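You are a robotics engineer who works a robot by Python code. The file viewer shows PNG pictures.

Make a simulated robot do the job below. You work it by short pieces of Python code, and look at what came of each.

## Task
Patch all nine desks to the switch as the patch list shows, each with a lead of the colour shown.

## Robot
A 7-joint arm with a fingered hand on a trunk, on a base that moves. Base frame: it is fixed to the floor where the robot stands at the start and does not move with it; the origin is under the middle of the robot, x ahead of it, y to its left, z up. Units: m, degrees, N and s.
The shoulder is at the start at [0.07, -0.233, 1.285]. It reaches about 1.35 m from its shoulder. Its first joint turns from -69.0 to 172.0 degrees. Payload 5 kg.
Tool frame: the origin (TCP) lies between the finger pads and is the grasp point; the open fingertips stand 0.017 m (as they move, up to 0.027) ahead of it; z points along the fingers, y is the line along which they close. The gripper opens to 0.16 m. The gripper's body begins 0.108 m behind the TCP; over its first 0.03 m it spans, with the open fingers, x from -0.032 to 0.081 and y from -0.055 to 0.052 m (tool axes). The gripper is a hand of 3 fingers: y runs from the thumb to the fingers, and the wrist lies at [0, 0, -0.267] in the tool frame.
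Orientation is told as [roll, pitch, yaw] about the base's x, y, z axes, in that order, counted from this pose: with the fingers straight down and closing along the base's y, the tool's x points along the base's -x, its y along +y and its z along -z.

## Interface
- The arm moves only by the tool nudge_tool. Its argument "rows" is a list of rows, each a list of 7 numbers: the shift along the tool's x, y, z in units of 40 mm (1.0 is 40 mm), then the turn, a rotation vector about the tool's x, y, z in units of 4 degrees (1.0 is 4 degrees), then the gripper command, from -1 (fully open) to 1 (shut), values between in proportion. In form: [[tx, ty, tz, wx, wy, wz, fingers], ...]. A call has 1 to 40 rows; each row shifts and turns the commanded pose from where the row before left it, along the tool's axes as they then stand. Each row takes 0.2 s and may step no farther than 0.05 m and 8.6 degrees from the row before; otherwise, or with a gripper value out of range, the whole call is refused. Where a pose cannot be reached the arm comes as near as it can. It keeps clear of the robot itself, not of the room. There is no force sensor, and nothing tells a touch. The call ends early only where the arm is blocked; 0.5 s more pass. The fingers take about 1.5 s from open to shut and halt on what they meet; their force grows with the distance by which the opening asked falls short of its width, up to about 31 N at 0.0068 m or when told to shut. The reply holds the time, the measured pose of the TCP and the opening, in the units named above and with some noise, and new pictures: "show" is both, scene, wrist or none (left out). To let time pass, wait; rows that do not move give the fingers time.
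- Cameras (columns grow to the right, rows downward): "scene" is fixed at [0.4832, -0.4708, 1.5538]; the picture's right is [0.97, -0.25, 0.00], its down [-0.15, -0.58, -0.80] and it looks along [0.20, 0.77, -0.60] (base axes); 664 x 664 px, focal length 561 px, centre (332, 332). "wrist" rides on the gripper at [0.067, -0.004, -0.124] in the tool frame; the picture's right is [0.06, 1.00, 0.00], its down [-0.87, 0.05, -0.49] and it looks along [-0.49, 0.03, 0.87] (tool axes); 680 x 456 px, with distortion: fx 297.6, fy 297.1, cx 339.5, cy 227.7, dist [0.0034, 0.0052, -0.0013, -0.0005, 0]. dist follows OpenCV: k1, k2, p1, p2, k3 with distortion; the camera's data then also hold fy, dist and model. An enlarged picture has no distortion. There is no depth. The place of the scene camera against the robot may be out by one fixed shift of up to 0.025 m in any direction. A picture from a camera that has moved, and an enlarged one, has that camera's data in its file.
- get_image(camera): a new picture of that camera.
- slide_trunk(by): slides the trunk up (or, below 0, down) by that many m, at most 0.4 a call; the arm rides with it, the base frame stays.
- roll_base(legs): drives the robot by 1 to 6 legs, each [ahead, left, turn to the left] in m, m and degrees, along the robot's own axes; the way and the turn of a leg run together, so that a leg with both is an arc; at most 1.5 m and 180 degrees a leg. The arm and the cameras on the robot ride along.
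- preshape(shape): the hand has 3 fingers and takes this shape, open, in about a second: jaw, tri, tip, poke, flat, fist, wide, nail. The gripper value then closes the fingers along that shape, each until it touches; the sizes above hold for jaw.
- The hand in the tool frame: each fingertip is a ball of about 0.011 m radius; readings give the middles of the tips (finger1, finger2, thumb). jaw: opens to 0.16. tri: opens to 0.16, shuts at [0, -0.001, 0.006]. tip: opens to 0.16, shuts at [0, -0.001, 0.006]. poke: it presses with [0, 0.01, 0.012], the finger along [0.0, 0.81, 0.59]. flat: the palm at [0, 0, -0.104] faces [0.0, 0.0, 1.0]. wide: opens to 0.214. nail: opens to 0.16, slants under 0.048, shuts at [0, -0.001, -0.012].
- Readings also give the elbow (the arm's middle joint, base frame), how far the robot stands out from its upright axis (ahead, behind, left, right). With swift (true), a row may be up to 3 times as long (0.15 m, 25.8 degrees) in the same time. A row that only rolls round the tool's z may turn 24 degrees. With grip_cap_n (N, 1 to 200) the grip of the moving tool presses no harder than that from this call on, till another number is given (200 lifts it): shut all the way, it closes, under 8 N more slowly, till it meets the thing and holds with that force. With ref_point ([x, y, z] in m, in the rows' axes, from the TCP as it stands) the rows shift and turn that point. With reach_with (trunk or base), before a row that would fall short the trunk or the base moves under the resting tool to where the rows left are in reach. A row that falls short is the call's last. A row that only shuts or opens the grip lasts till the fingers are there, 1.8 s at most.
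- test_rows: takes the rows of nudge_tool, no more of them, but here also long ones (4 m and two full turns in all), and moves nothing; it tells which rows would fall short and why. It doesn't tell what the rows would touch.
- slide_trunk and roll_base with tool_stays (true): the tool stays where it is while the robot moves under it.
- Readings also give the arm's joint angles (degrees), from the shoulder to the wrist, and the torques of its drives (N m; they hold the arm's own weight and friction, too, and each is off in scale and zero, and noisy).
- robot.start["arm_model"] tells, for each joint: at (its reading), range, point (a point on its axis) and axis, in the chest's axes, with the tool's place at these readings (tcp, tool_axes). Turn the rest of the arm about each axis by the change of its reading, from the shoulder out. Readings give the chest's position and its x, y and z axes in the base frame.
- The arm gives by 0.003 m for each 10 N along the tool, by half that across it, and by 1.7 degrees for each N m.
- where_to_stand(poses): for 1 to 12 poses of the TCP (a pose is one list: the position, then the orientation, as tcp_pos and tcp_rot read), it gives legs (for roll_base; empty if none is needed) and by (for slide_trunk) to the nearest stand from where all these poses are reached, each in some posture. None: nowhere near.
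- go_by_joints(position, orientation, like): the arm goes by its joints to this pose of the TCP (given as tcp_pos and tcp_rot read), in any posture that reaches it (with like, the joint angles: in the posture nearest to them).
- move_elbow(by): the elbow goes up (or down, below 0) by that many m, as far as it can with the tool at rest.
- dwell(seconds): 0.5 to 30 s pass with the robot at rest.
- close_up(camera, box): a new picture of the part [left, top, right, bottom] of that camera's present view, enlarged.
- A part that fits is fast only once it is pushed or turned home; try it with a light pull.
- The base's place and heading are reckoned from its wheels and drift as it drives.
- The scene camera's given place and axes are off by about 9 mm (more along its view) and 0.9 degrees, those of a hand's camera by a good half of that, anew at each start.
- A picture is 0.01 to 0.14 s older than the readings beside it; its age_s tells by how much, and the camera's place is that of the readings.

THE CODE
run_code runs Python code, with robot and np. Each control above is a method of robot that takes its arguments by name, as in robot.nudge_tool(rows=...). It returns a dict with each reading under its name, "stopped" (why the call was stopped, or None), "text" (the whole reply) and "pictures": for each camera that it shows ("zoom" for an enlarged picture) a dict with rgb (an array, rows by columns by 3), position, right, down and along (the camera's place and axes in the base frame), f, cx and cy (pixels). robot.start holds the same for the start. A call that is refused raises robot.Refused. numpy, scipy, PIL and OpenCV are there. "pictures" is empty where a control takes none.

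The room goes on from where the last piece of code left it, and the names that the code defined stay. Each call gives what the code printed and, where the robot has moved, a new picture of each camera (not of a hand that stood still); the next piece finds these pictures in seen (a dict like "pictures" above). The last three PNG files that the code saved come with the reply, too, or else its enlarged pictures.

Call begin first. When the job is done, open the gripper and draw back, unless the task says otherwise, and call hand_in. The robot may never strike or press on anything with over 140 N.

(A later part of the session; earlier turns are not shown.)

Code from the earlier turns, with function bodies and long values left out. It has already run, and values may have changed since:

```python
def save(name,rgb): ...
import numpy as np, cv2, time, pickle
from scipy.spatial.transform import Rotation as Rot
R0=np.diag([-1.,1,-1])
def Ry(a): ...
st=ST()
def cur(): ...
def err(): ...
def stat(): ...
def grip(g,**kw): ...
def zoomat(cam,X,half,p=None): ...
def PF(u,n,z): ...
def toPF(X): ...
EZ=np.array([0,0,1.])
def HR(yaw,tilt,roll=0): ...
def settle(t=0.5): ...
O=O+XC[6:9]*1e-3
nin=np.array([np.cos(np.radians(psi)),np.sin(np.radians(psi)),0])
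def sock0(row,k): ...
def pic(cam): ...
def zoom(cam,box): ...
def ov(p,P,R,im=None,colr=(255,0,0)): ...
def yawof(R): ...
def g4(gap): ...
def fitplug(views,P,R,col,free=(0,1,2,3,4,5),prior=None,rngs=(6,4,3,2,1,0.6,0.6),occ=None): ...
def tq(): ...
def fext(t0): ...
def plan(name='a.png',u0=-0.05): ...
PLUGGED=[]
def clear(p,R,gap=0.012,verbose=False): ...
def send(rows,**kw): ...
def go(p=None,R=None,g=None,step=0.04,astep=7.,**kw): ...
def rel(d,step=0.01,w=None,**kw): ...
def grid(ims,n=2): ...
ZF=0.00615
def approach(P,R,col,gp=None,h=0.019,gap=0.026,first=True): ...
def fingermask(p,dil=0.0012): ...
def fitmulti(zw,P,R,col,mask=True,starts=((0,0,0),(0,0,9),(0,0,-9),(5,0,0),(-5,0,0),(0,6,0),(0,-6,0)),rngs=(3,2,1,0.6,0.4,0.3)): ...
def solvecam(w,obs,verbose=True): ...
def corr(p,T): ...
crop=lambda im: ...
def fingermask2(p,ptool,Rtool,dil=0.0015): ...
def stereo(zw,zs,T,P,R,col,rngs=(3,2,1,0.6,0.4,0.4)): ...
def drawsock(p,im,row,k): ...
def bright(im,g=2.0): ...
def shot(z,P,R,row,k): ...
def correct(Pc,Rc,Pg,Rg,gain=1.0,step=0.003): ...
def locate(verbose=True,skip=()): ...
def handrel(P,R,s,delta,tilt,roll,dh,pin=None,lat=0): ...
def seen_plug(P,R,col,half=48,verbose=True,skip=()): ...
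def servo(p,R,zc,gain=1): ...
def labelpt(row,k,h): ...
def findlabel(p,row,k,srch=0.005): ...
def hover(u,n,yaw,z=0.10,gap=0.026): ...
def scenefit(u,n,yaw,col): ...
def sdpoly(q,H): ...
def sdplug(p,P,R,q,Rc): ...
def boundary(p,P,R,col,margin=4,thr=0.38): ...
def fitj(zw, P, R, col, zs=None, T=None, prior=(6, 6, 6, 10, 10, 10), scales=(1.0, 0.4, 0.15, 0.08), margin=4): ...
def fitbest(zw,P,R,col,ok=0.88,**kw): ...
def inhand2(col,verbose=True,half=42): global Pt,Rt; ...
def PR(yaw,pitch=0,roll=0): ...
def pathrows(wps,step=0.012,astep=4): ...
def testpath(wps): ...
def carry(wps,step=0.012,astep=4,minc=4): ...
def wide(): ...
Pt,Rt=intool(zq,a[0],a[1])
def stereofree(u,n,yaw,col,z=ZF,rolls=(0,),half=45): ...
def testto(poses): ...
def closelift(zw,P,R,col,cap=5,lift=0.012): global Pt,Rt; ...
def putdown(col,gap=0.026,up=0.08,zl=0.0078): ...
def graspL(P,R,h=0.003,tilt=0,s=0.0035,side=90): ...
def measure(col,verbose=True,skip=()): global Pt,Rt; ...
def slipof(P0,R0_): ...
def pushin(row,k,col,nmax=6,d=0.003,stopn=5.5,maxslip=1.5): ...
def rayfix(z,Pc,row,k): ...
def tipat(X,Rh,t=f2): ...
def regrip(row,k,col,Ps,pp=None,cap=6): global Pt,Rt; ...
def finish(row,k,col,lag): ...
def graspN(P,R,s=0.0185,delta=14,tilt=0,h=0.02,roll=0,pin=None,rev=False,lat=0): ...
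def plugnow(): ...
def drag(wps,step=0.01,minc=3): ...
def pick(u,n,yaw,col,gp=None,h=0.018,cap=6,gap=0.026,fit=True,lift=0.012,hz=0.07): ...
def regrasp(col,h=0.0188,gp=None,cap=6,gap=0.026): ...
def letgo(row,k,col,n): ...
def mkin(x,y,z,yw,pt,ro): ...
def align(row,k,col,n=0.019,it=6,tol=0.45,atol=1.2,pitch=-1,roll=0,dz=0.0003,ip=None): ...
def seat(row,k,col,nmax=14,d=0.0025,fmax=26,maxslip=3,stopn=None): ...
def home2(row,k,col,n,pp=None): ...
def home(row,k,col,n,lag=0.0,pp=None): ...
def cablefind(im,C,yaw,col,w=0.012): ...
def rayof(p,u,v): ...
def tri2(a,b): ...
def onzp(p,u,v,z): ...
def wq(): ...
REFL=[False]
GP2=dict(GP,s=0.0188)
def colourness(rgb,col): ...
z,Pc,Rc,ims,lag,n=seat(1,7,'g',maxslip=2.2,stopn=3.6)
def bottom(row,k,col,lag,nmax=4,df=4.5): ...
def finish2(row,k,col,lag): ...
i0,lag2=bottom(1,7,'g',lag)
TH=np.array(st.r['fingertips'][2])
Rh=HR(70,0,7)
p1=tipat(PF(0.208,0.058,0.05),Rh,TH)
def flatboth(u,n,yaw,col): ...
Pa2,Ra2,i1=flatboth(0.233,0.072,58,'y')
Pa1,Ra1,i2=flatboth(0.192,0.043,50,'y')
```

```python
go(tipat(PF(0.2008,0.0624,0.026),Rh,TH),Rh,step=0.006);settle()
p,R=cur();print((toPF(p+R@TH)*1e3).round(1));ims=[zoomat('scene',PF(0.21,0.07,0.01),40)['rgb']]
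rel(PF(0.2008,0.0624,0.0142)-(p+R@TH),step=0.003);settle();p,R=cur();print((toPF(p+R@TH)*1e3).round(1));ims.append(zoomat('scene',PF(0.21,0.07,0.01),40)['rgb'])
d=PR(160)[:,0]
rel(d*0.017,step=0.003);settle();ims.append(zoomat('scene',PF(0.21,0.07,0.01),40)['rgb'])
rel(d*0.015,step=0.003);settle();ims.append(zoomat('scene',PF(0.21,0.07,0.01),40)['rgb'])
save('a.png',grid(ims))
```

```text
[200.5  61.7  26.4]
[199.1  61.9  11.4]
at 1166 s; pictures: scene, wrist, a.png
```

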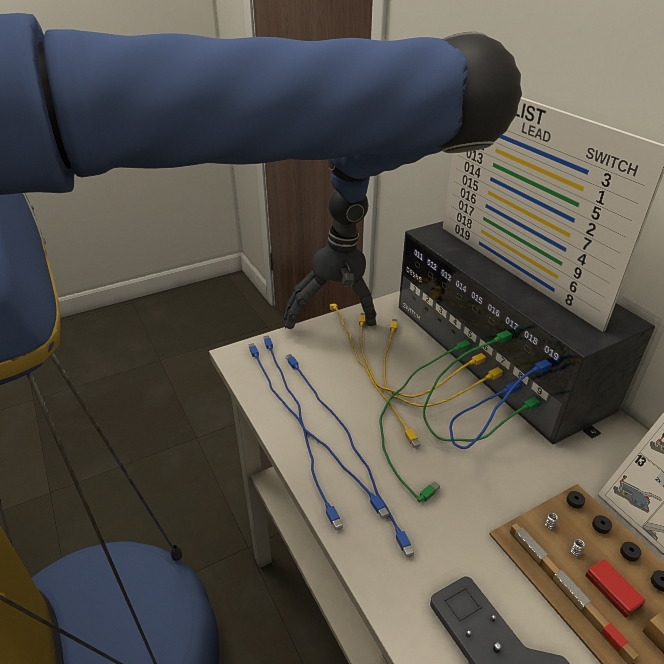

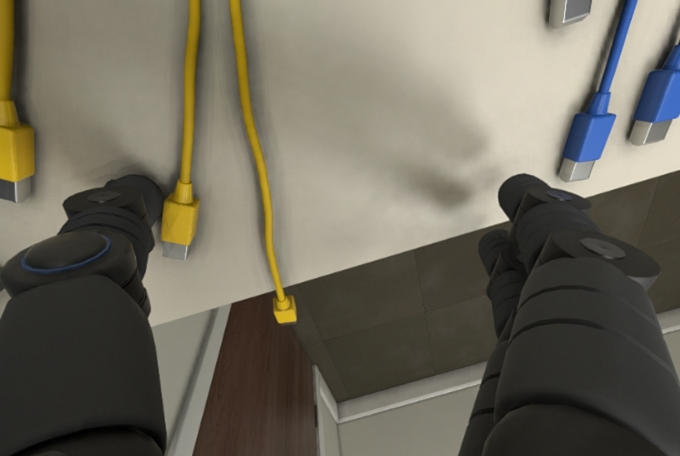

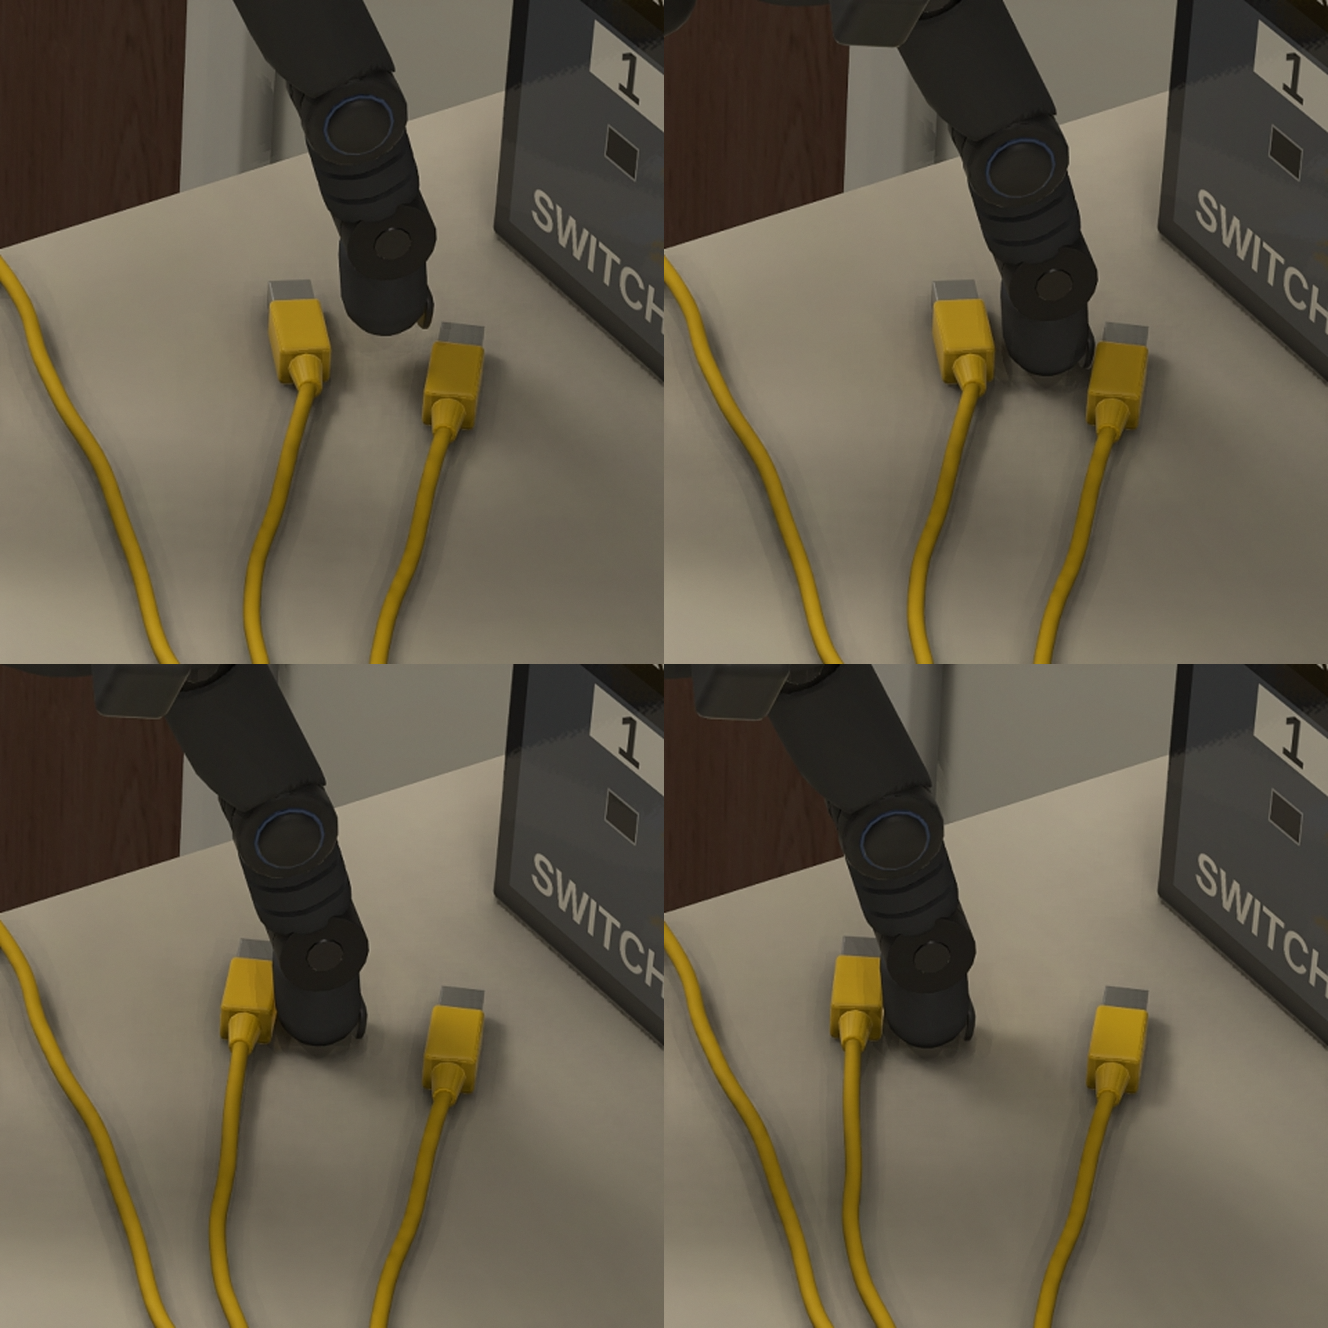

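```python
rel(-d*0.004+EZ*0.004,step=0.003);rel(EZ*0.05,step=0.015);settle()
Pw,Rw,i1=flatboth(0.234,0.103,57,'y');q=toPF(Pw)
inf=pick(q[0],q[1],yawof(Rw),'y',gp=dict(GP2,lat=-0.0015),h=0.0172,cap=7.5,gap=0.024,fit=False);wq()
```

```text
scene [240.7  95.3   6.1] 55.6 43 wrist [239.9  96.4   6.1] 56.1 87
flat [240.9  94.6   6.1] 55.4 {'n': [112], 'inl': 66, 'med': 0.039} | freez [238.2  96.5   9.8] {'n': [113], 'inl': 108, 'med': 0.026}
flat [240.1  96.6   6.1] 55.4 {'n': [112], 'inl': 65, 'med': 0.046} | freez [237.4  98.5   9.4] {'n': [112], 'inl': 107, 'med': 0.029}
flat [240.1  97.6   6.1] 55.8 {'n': [108], 'inl': 71, 'med': 0.088} | freez [238.2  98.6   8. ] {'n': [108], 'inl': 104, 'med': 0.031}
 off (along,lat,up) [ 1.1 -0.9 -0.6]
inhand [-24.1  -1.    2.5] [-0.2 15.3  0.4] {'inl': 92, 'n': [95, 0], 'med': 0.009, 'frac': 0.99, 'cost': 0.61} [[0.015, 0.0065, -0.0123], [-0.0148, 0.0129, -0.0111], [0.0001, -0.0157, -0.013]]
inhand [-24.5  -0.6   4. ] [ 0.  16.3  0.1] {'inl': 85, 'n': [86, 0], 'med': 0.017, 'frac': 0.99, 'cost': 0.6} [[0.0152, 0.006, -0.0124], [-0.0148, 0.0129, -0.0111], [0.0001, -0.0157, -0.013]]
t 1180.0 pos [0.7869, 0.4879, 0.8182] rot [-0.8, -11.0, 75.2] gap 0.0007 err [ 0.3 -0.2  0.5] [ 0.08  0.15 -0.42] q [87.7, 16.8, -117.8, 95.6, -51.5, -9.2, 15.9] chest [0.0889, 0.2492, 1.4184]
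w -17.8 f1y 6.0
at 1180 s; pictures: scene, wrist, a.png
```

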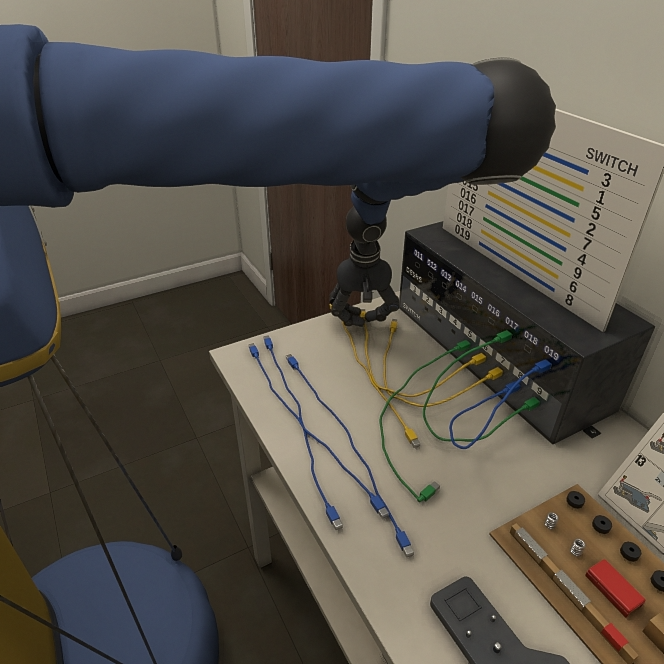

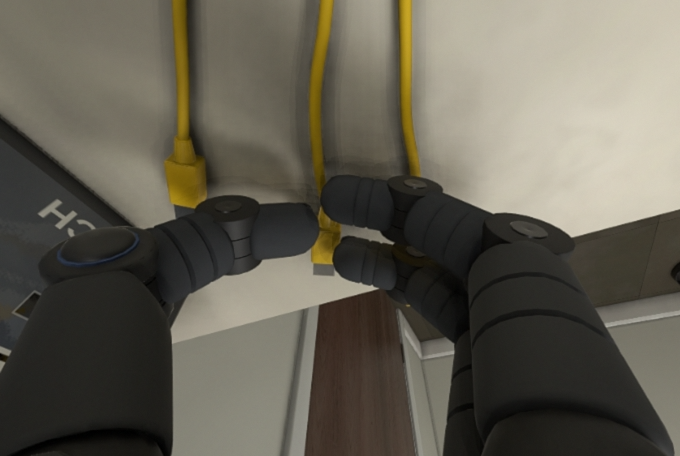

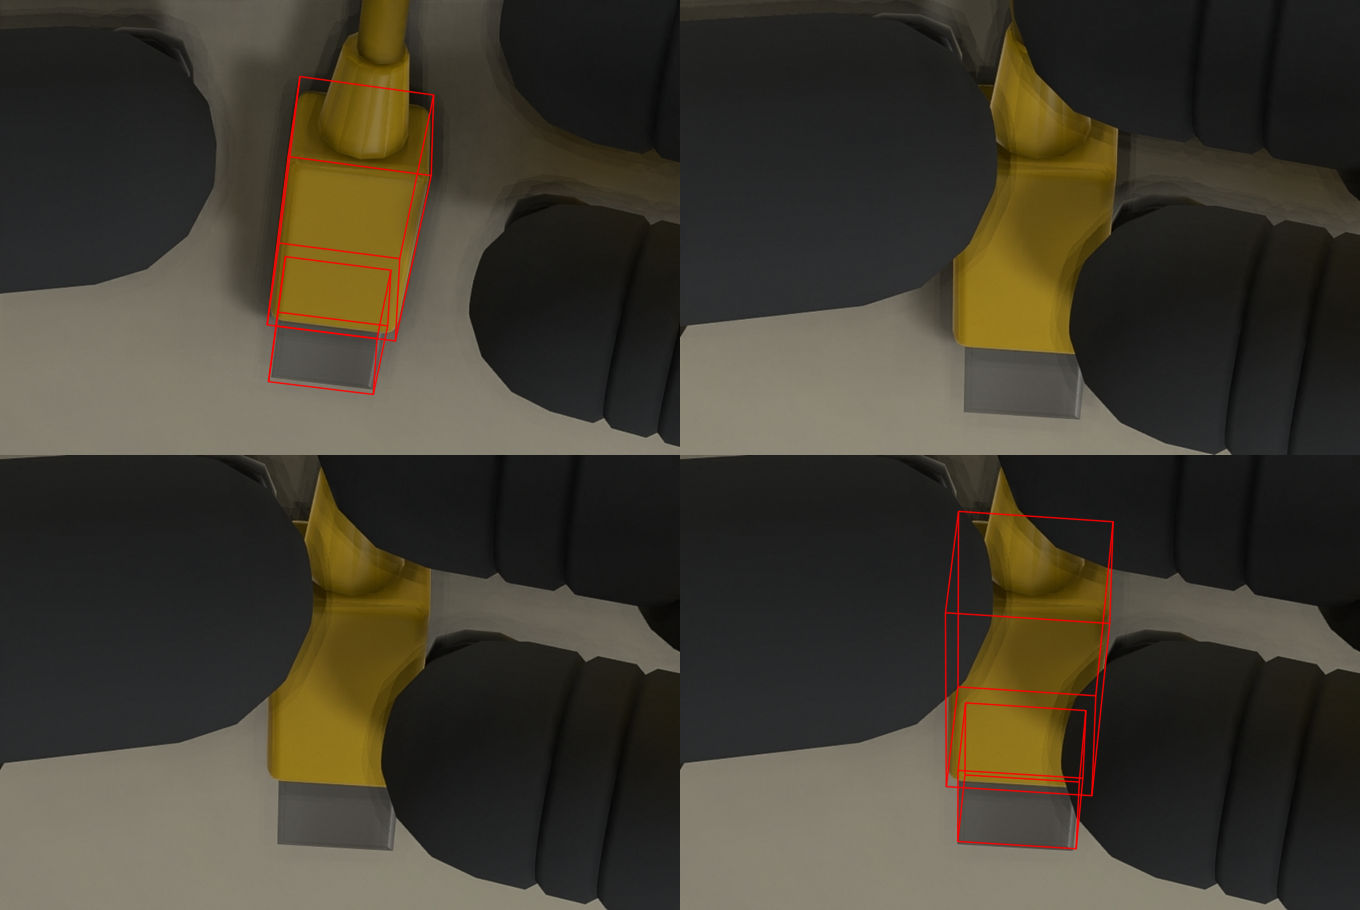

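```python
def rollscan(row,k,pitches=(-2,0,2),ip=14.5):
    e=Rot.from_matrix(R0@Rt).as_euler('ZYX',degrees=True);Rt2=Rt@Ry(ip-e[1])
    for pit in pitches:
        o=[]
        for ro in(-6,-4,-2,0,2,4):
            Rp=PR(0,pit,ro);Rh=Rp@Rt2.T;c=min((clear(sock0(row,k)-nin*n-Rh@Pt,Rh,0.012).get('plugs',(99,0)) for n in(0.002,0.01,0.019)))
            o.append((ro,c))
        print(pit,o)
rollscan(1,8)
carry([(0.225,0.11,0.06,55,0,0),(0.15,0.13,0.13,48,0,0),(0.05,0.125,0.18,32,0,0)]);i1=wide()
carry([(-0.05,0.10,0.19,15,0,0)]);zw,P,R,inf=inhand2('y');wq();save('a.png',grid([i1,wide()]))
```

```text
-2 [(-6, (-3.2, 20)), (-4, (-1.9, 20)), (-2, (-0.6, 37)), (0, (-1.8, 37)), (2, (-2.9, 37)), (4, (-4.0, 37))]
0 [(-6, (-3.7, 20)), (-4, (-2.4, 20)), (-2, (-1.2, 37)), (0, (-2.3, 37)), (2, (-3.5, 37)), (4, (-4.5, 37))]
2 [(-6, (-4.2, 20)), (-4, (-2.9, 20)), (-2, (-1.7, 37)), (0, (-2.9, 37)), (2, (-3.9, 37)), (4, (-4.9, 37))]
inhand [-21.6  -0.3  -0.6] [0.8 8.  1.3] {'inl': 70, 'n': [80, 0], 'med': 0.023, 'frac': 0.94, 'cost': 1.26} [[0.0152, 0.006, -0.0124], [-0.0148, 0.0129, -0.0111], [0.0001, -0.0157, -0.013]]
w -18.0 f1y 6.0
at 1188 s; pictures: scene, wrist, a.png
```

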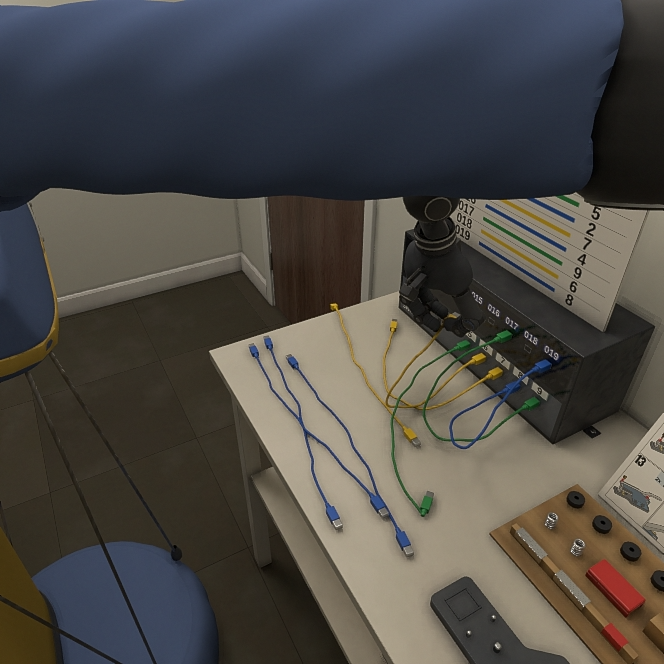

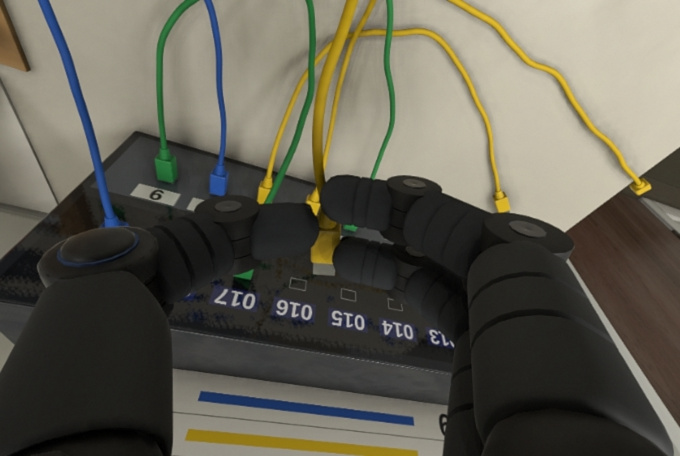

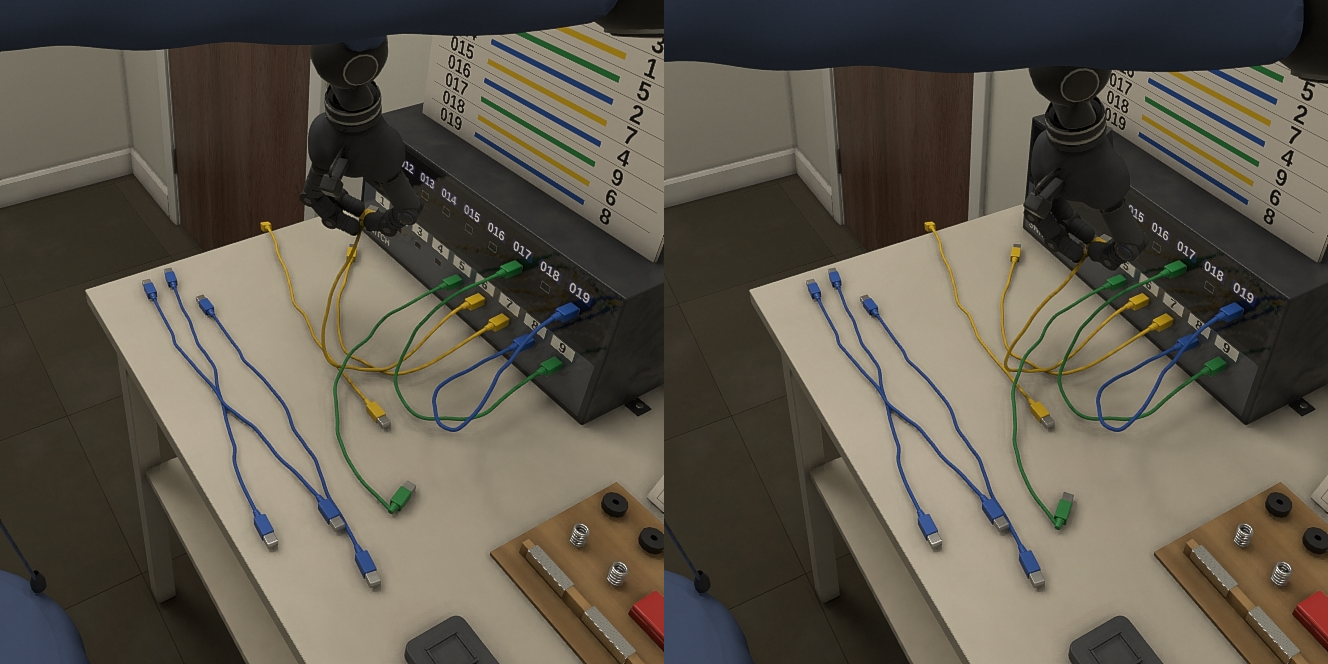

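```python
Pt=np.array([-0.0245,-0.0006,0.004]);Rt=R0.T@Rot.from_euler('ZYX',[0.3,14.5,0.5],degrees=True).as_matrix()
carry([(-0.12,0.075,0.188,3,0,-2),(-0.138,0.05,0.17,0,-1,-2),(-0.138,0.038,0.158,0,-2,-2)],step=0.008)
z,Pc,Rc,inf=measure('y');wq();save('a.png',shot(z,Pc,Rc,1,8));save('b.png',zoom('scene',[380,290,580,490])['rgb']);stat()
```

```text
tool [-25.   -0.8   5.2] [-0.4 17.7  0.8] | PF [-137.    38.8  157.6] [-0.8  5.  -1.2] frac 0.96 ns 4
w -17.5 f1y 5.7
t 1192.4 pos [0.9252, 0.1579, 0.9559] rot [-2.2, -12.4, 15.1] gap 0.0002 err [ 1.   0.2 -0.6] [ 0.25  0.17 -0.25] q [97.1, 45.0, -116.1, 104.8, -63.5, -12.5, 57.3] chest [0.09, 0.2451, 1.4361]
at 1192 s; pictures: scene, wrist, a.png, b.png
```

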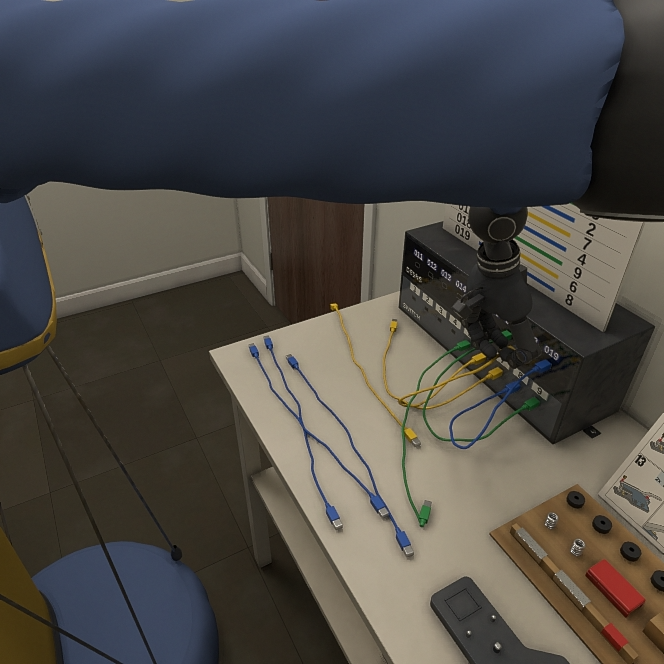

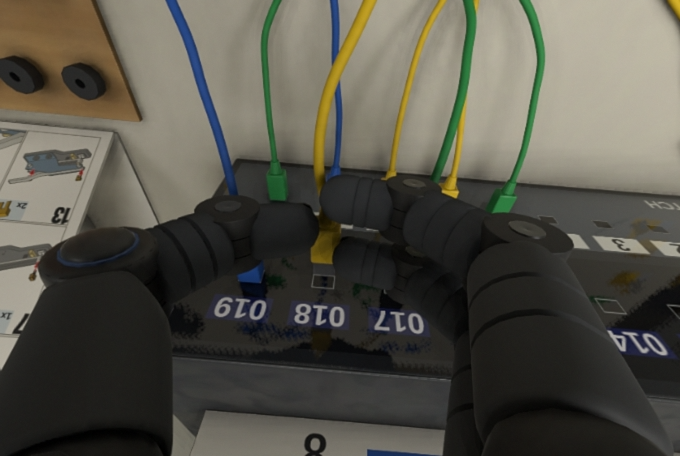

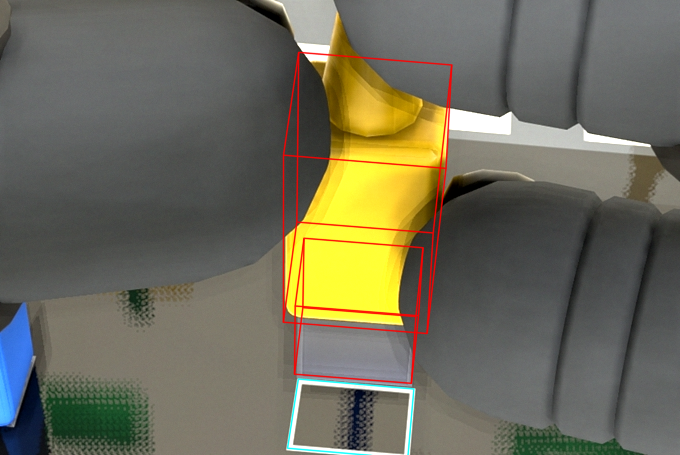

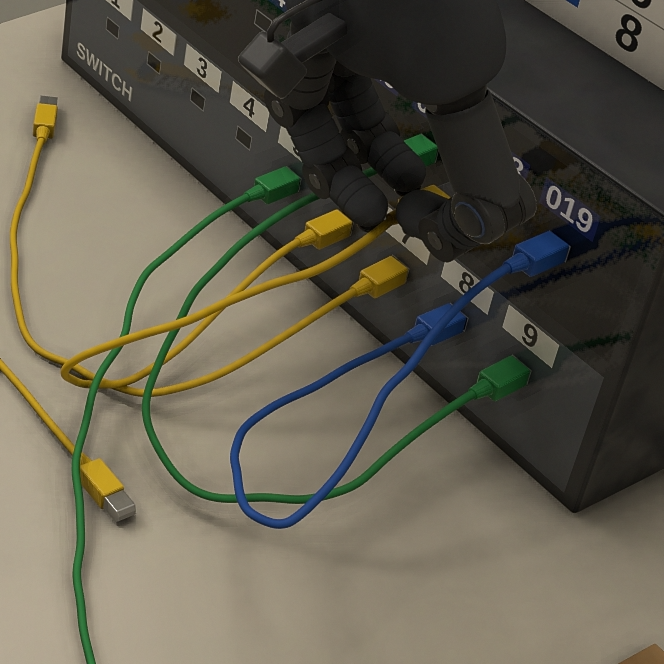

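```python
REFL[0]=False
z,Pc,Rc=align(1,8,'y',roll=-2,pitch=-2,ip=14.5,dz=0.0012);i0=shot(z,Pc,Rc,1,8)
REFL[0]=True
z,Pc,Rc,ims,lag,n=seat(1,8,'y',maxslip=2.2,stopn=3.6);save('a.png',grid([i0]+ims[-3:]));wq()
```

```text
tool [-24.9  -0.8   5.1] [-0.4 17.8  0.9] | PF [-137.    38.8  157.6] [-0.8  5.1 -1.1] frac 0.96 ns 4
tool [-24.3  -0.6   4.4] [-0.  18.9  1.3] | PF [-137.7   20.3  146.5] [ 0.5  6.5 -1.6] frac 0.97 ns 4
clear {'table': (141.0, 16), 'panel': (22.8, 17), 'list': (71.5, 60), 'plugs': (4.1, 20)}
  n 16.4 F 1.7 lag -0.8 slip 0.0 rot 0.5 [-137.6   17.8  146.3] [ 0.5  7.1 -1.6] frac 0.97 20.2 2.5
  n 15.1 F 0.5 lag 0.4 slip 0.0 rot 0.5 [-137.6   15.9  145.7] [ 0.5  7.  -1.6] frac 0.98 18.3 1.2
  n 11.3 F 1.4 lag 2.7 slip -1.0 rot 1.8 [-138.    13.5  147.1] [ 0.7  4.7 -1.2] frac 0.97 16.1 1.0
  n 9.7 F 3.5 lag 1.6 slip -0.6 rot 1.1 [-138.    12.5  147.5] [ 0.6  5.8 -1. ] frac 0.96 14.7 1.4
  n 7.1 F 3.8 lag 2.7 slip -0.5 rot 1.4 [-137.7   10.2  147.8] [ 0.7  5.9 -0.5] frac 0.97 12.0 1.4
  n 6.3 F 6.6 lag 4.8 slip -0.1 rot 1.4 [-137.7    9.6  148.1] [ 0.6  6.  -0.4] frac 0.96 11.0 1.6
  n 5.4 F 9.5 lag 5.7 slip 0.1 rot 3.4 [-137.7    8.2  147.6] [ 0.4  3.6 -0.3] frac 0.99 8.9 0.6
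  n 2.7 F 8.3 lag 4.6 slip 0.6 rot 2.9 [-137.7    6.   148. ] [ 0.4  4.  -0.5] frac 0.97 6.2 1.0
w -17.0 f1y 5.7
at 1203 s; pictures: scene, wrist, a.png
```

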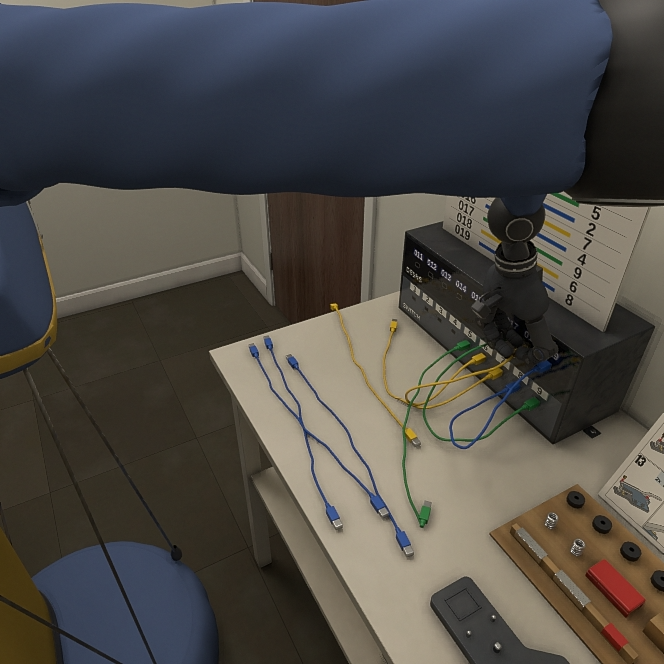

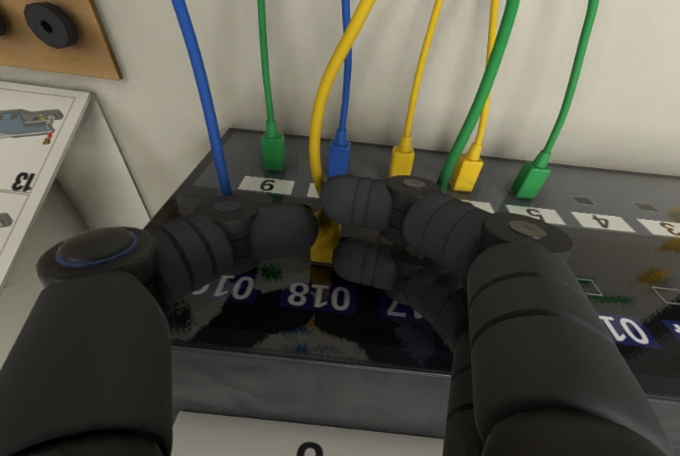

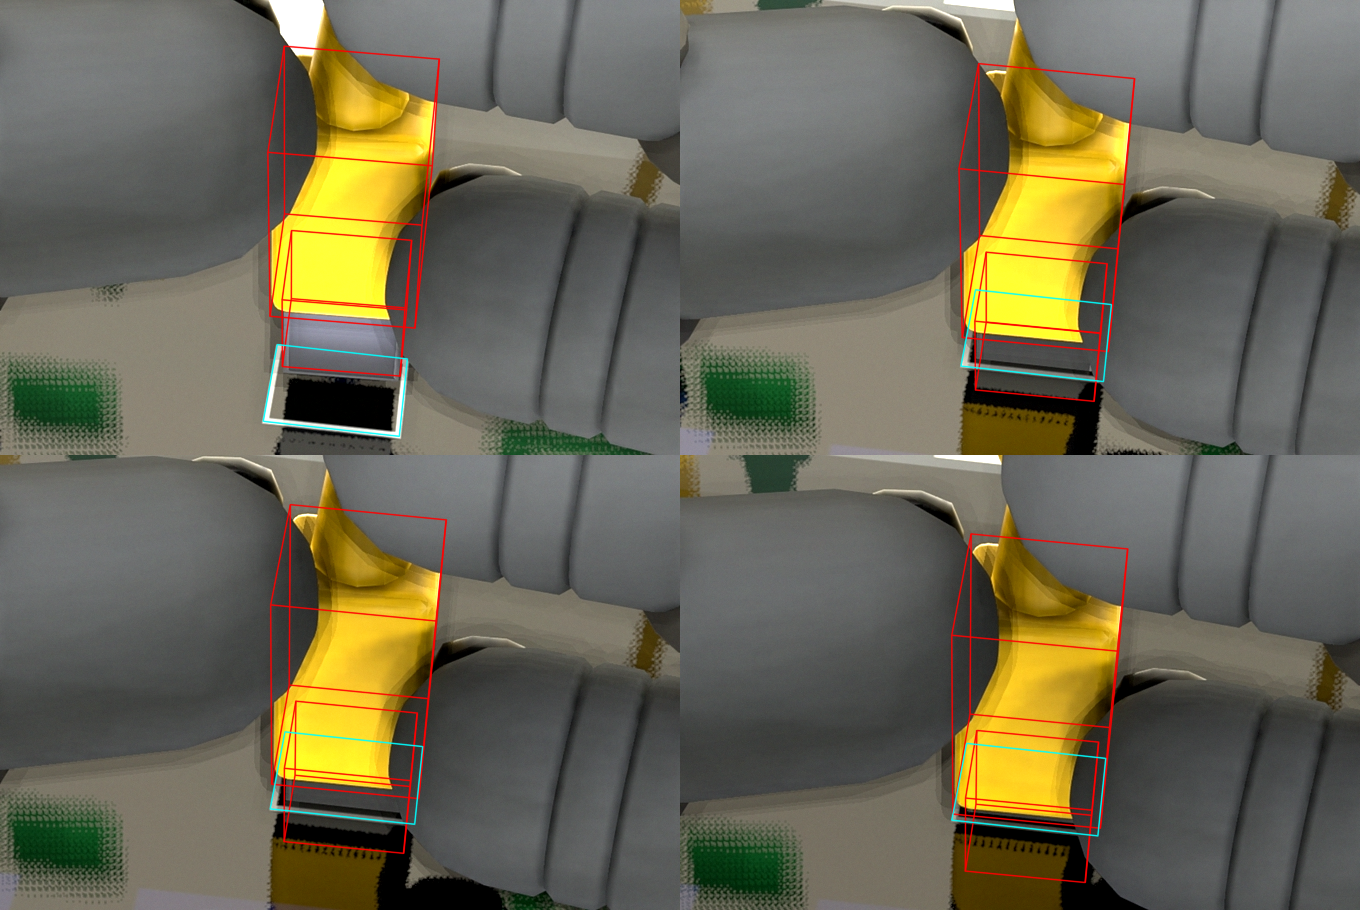

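```python
i0,lag2=bottom(1,8,'y',lag,nmax=5)
save('a.png',grid([i0]+finish2(1,8,'y',lag2-1.5)))
```

```text
dF 0.0 dlag -0.5
  dF 1.2 dlag -0.5
  dF 2.7 dlag 0.4
  dF 3.1 dlag 1.1
  dF 4.9 dlag 2.1
 pull F -1.6 lag -1.1
 seat [-137.96   -0.16  145.  ] {'n': [112], 'inl': 65, 'med': 0.093}
[(0, 5), (0, 6), (0, 7), (0, 9), (0, 8), (1, 9), (1, 7), (1, 8)]
at 1214 s; pictures: scene, wrist, a.png
```

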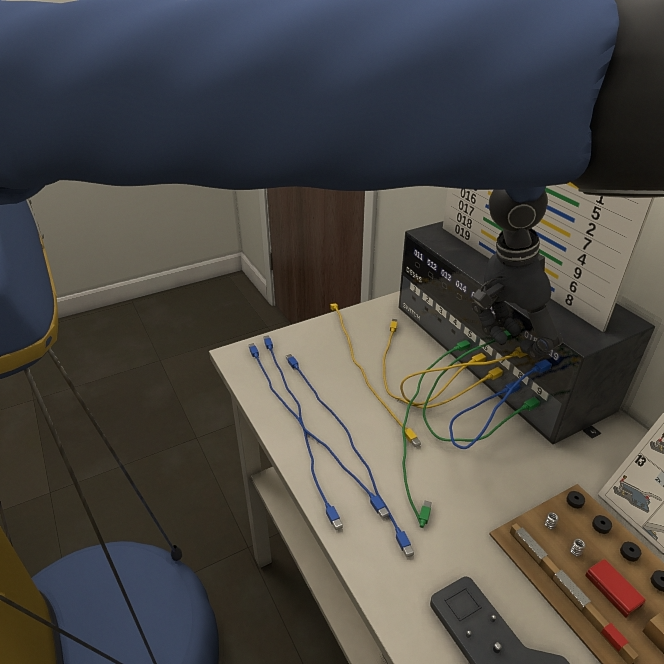

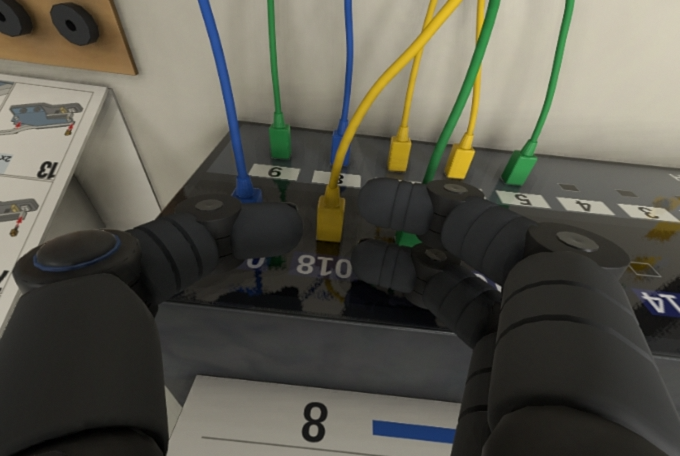

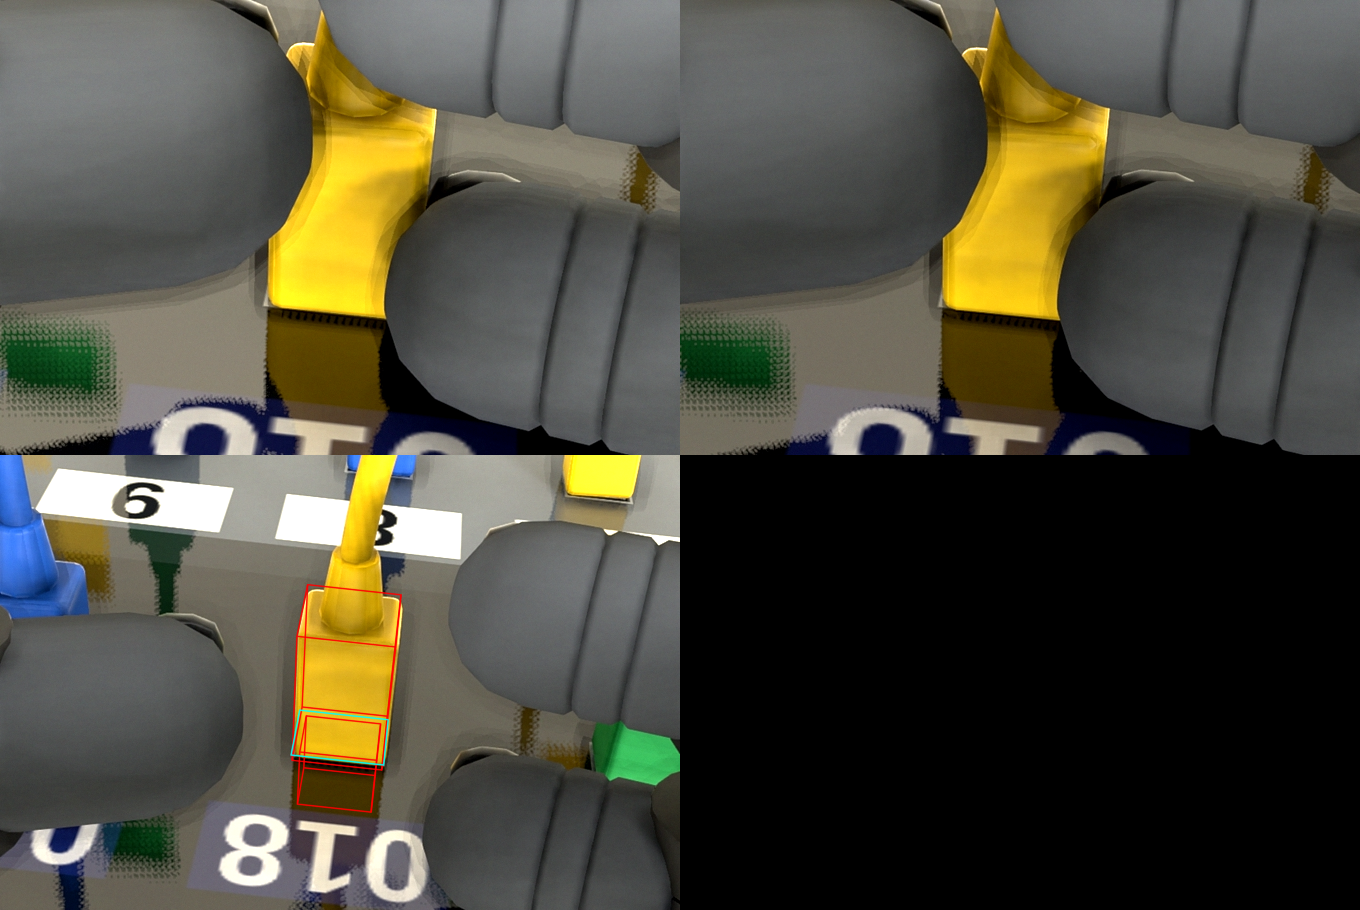

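```python
rel(EZ*0.04-nin*0.025,step=0.01)
go(PF(0.03,0.13,0.21),HR(30,5));Rh=HR(62,0,7);p1=tipat(PF(0.16,0.042,0.06),Rh,TH)
go(p1+EZ*0.05,Rh,g=-1);go(p1,Rh);settle()
Pw,Rw,i1=flatboth(0.187,0.047,50,'y')
X=Pw-Rw[:,0]*0.016-Rw[:,1]*0.0225;X[2]=O[2]+0.0152;print(toPF(X))
go(tipat(X+EZ*0.012,Rh,TH),Rh,step=0.008);go(tipat(X,Rh,TH),Rh,step=0.003);settle();p,R=cur();print((toPF(p+R@TH)*1e3).round(1))
ims=[zoomat('scene',PF(0.19,0.07,0.01),40)['rgb']]
d=PR(155)[:,0]
for i in range(3): rel(d*0.017,step=0.003);settle();ims.append(zoomat('scene',PF(0.19,0.07,0.01),40)['rgb'])
save('a.png',grid(ims))
```

```text
scene [186.9  46.    6.1] 50.3 44 wrist [187.6  47.3   6.1] 50.4 102
[0.161  0.0402 0.0152]
[160.   40.5  12.8]
at 1231 s; pictures: scene, wrist, a.png
```

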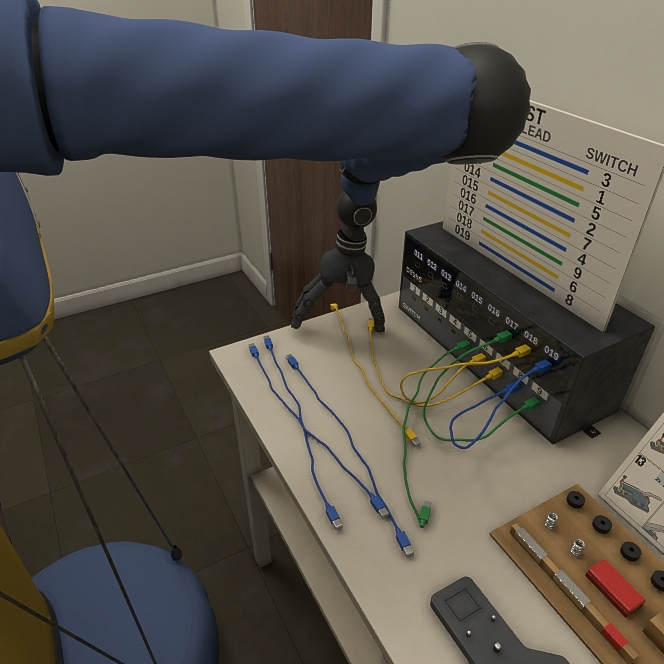

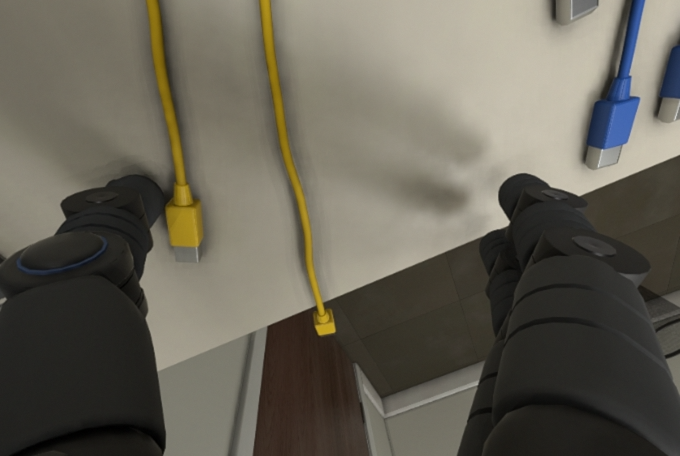

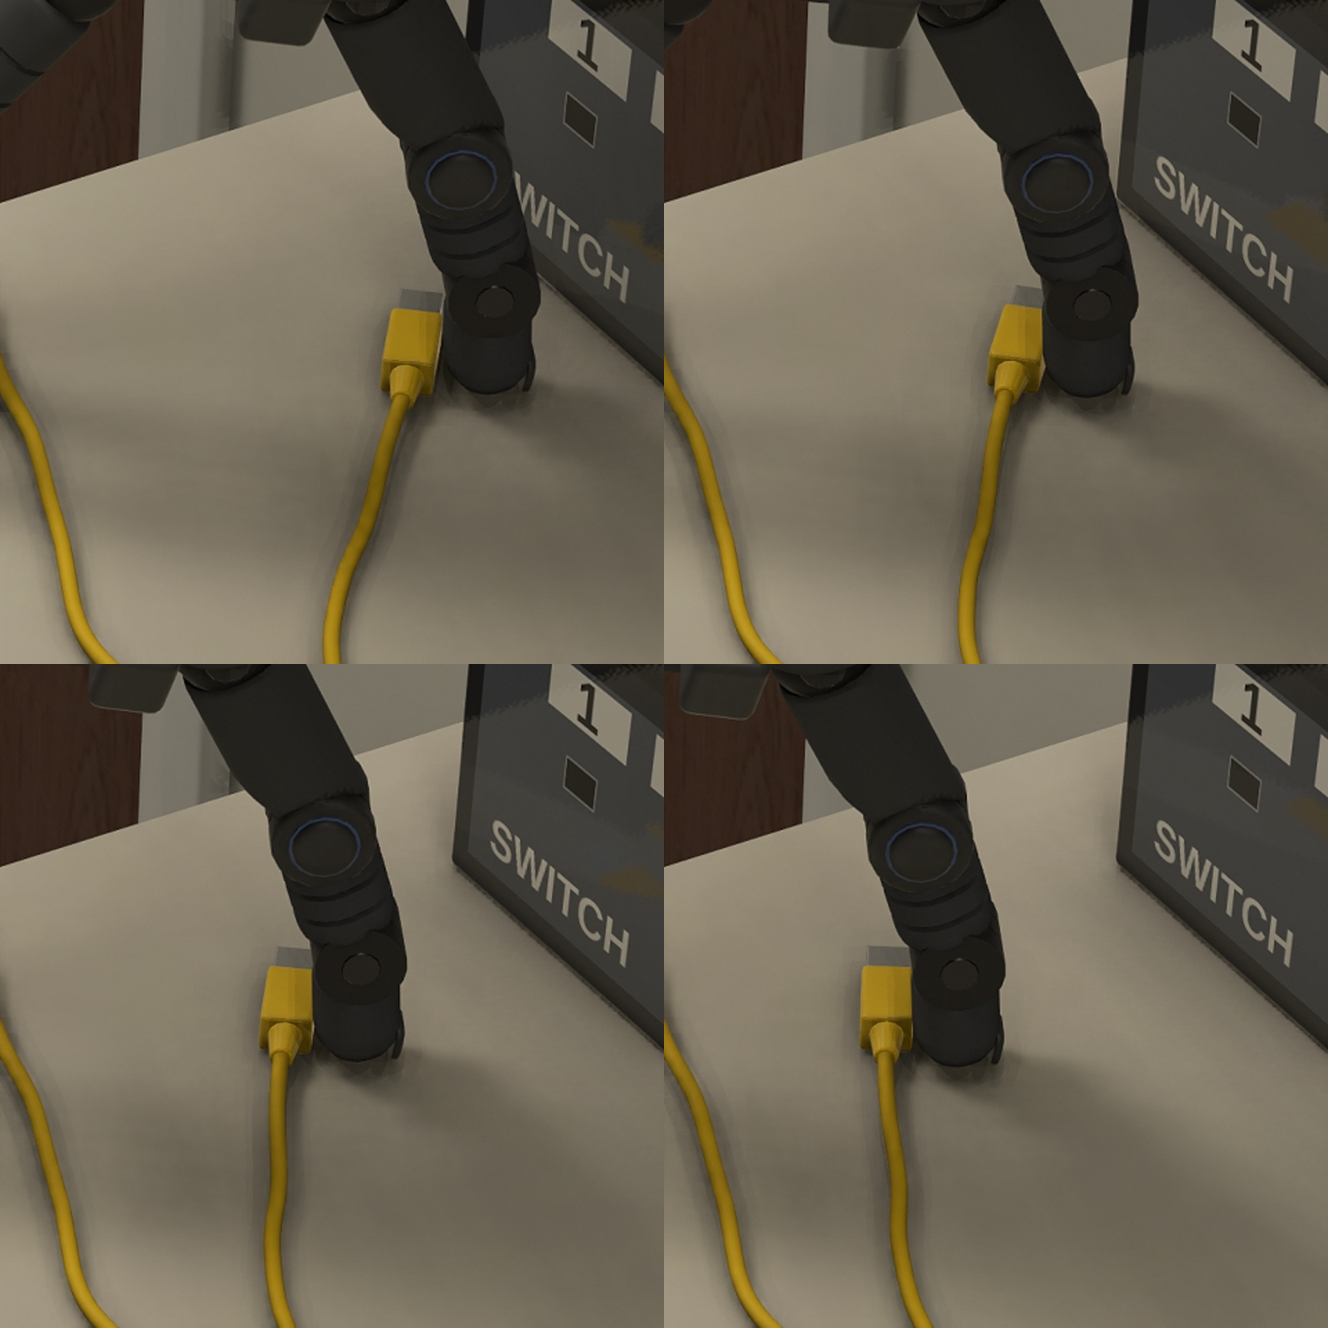

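```python
rel(-d*0.004+EZ*0.004,step=0.003);rel(EZ*0.05,step=0.015);settle()
Pw,Rw,i1=flatboth(0.212,0.089,57,'y');q=toPF(Pw)
inf=pick(q[0],q[1],yawof(Rw),'y',gp=GP2,h=0.0175,cap=7,gap=0.025,fit=False);wq()
drag([(0.225,0.13,0.028,72),(0.245,0.19,0.028,95),(0.25,0.228,0.02,108)])
save('b.png',putdown('y'));plan('c.png')
```

```text
scene [214.9  89.7   6.1] 58.4 43 wrist [215.2  90.1   6.1] 57.7 93
flat [214.2  91.3   6.1] 57.2 {'n': [113], 'inl': 67, 'med': 0.045} | freez [212.   92.8   9.1] {'n': [114], 'inl': 109, 'med': 0.03}
flat [213.1  90.1   6.1] 57.1 {'n': [111], 'inl': 73, 'med': 0.07} | freez [211.4  91.4   8.3] {'n': [111], 'inl': 107, 'med': 0.037}
flat [214.5  90.8   6.1] 57.3 {'n': [108], 'inl': 64, 'med': 0.047} | freez [211.8  92.6   9.2] {'n': [108], 'inl': 103, 'med': 0.035}
 off (along,lat,up) [ 0.4  0.1 -0.2]
inhand [-23.1  -3.5   2.2] [-6.1 13.2 -0.7] {'inl': 87, 'n': [99, 0], 'med': 0.012, 'frac': 0.94, 'cost': 1.17} [[0.0147, 0.0077, -0.0119], [-0.0154, 0.0117, -0.0111], [0.0001, -0.0162, -0.0134]]
inhand [-24.3  -3.3   4.5] [-6.1 12.  -1.1] {'inl': 81, 'n': [103, 0], 'med': 0.013, 'frac': 0.9, 'cost': 1.45} [[0.0147, 0.0077, -0.0119], [-0.015, 0.0126, -0.0105], [0.0001, -0.0162, -0.0134]]
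t 1243.1 pos [0.8008, 0.465, 0.8169] rot [-1.0, -10.8, 77.2] gap 0.0022 err [ 1.3  0.2 -0.3] [-0.16  0.01 -0.24] q [83.3, 19.6, -114.8, 93.5, -52.7, -11.0, 8.9] chest [0.0903, 0.2482, 1.4472]
w -17.4 f1y 7.7
inhand [-23.8  -3.3   4.4] [-5.8 15.2 -1.5] {'inl': 84, 'n': [102, 0], 'med': 0.02, 'frac': 0.92, 'cost': 1.24} [[0.0147, 0.0077, -0.0119], [-0.015, 0.0126, -0.0105], [0.0001, -0.0162, -0.0134]]
dz -0.014084836781211559 c 2.1
at 1254 s; pictures: scene, wrist, a.png, b.png, c.png
```

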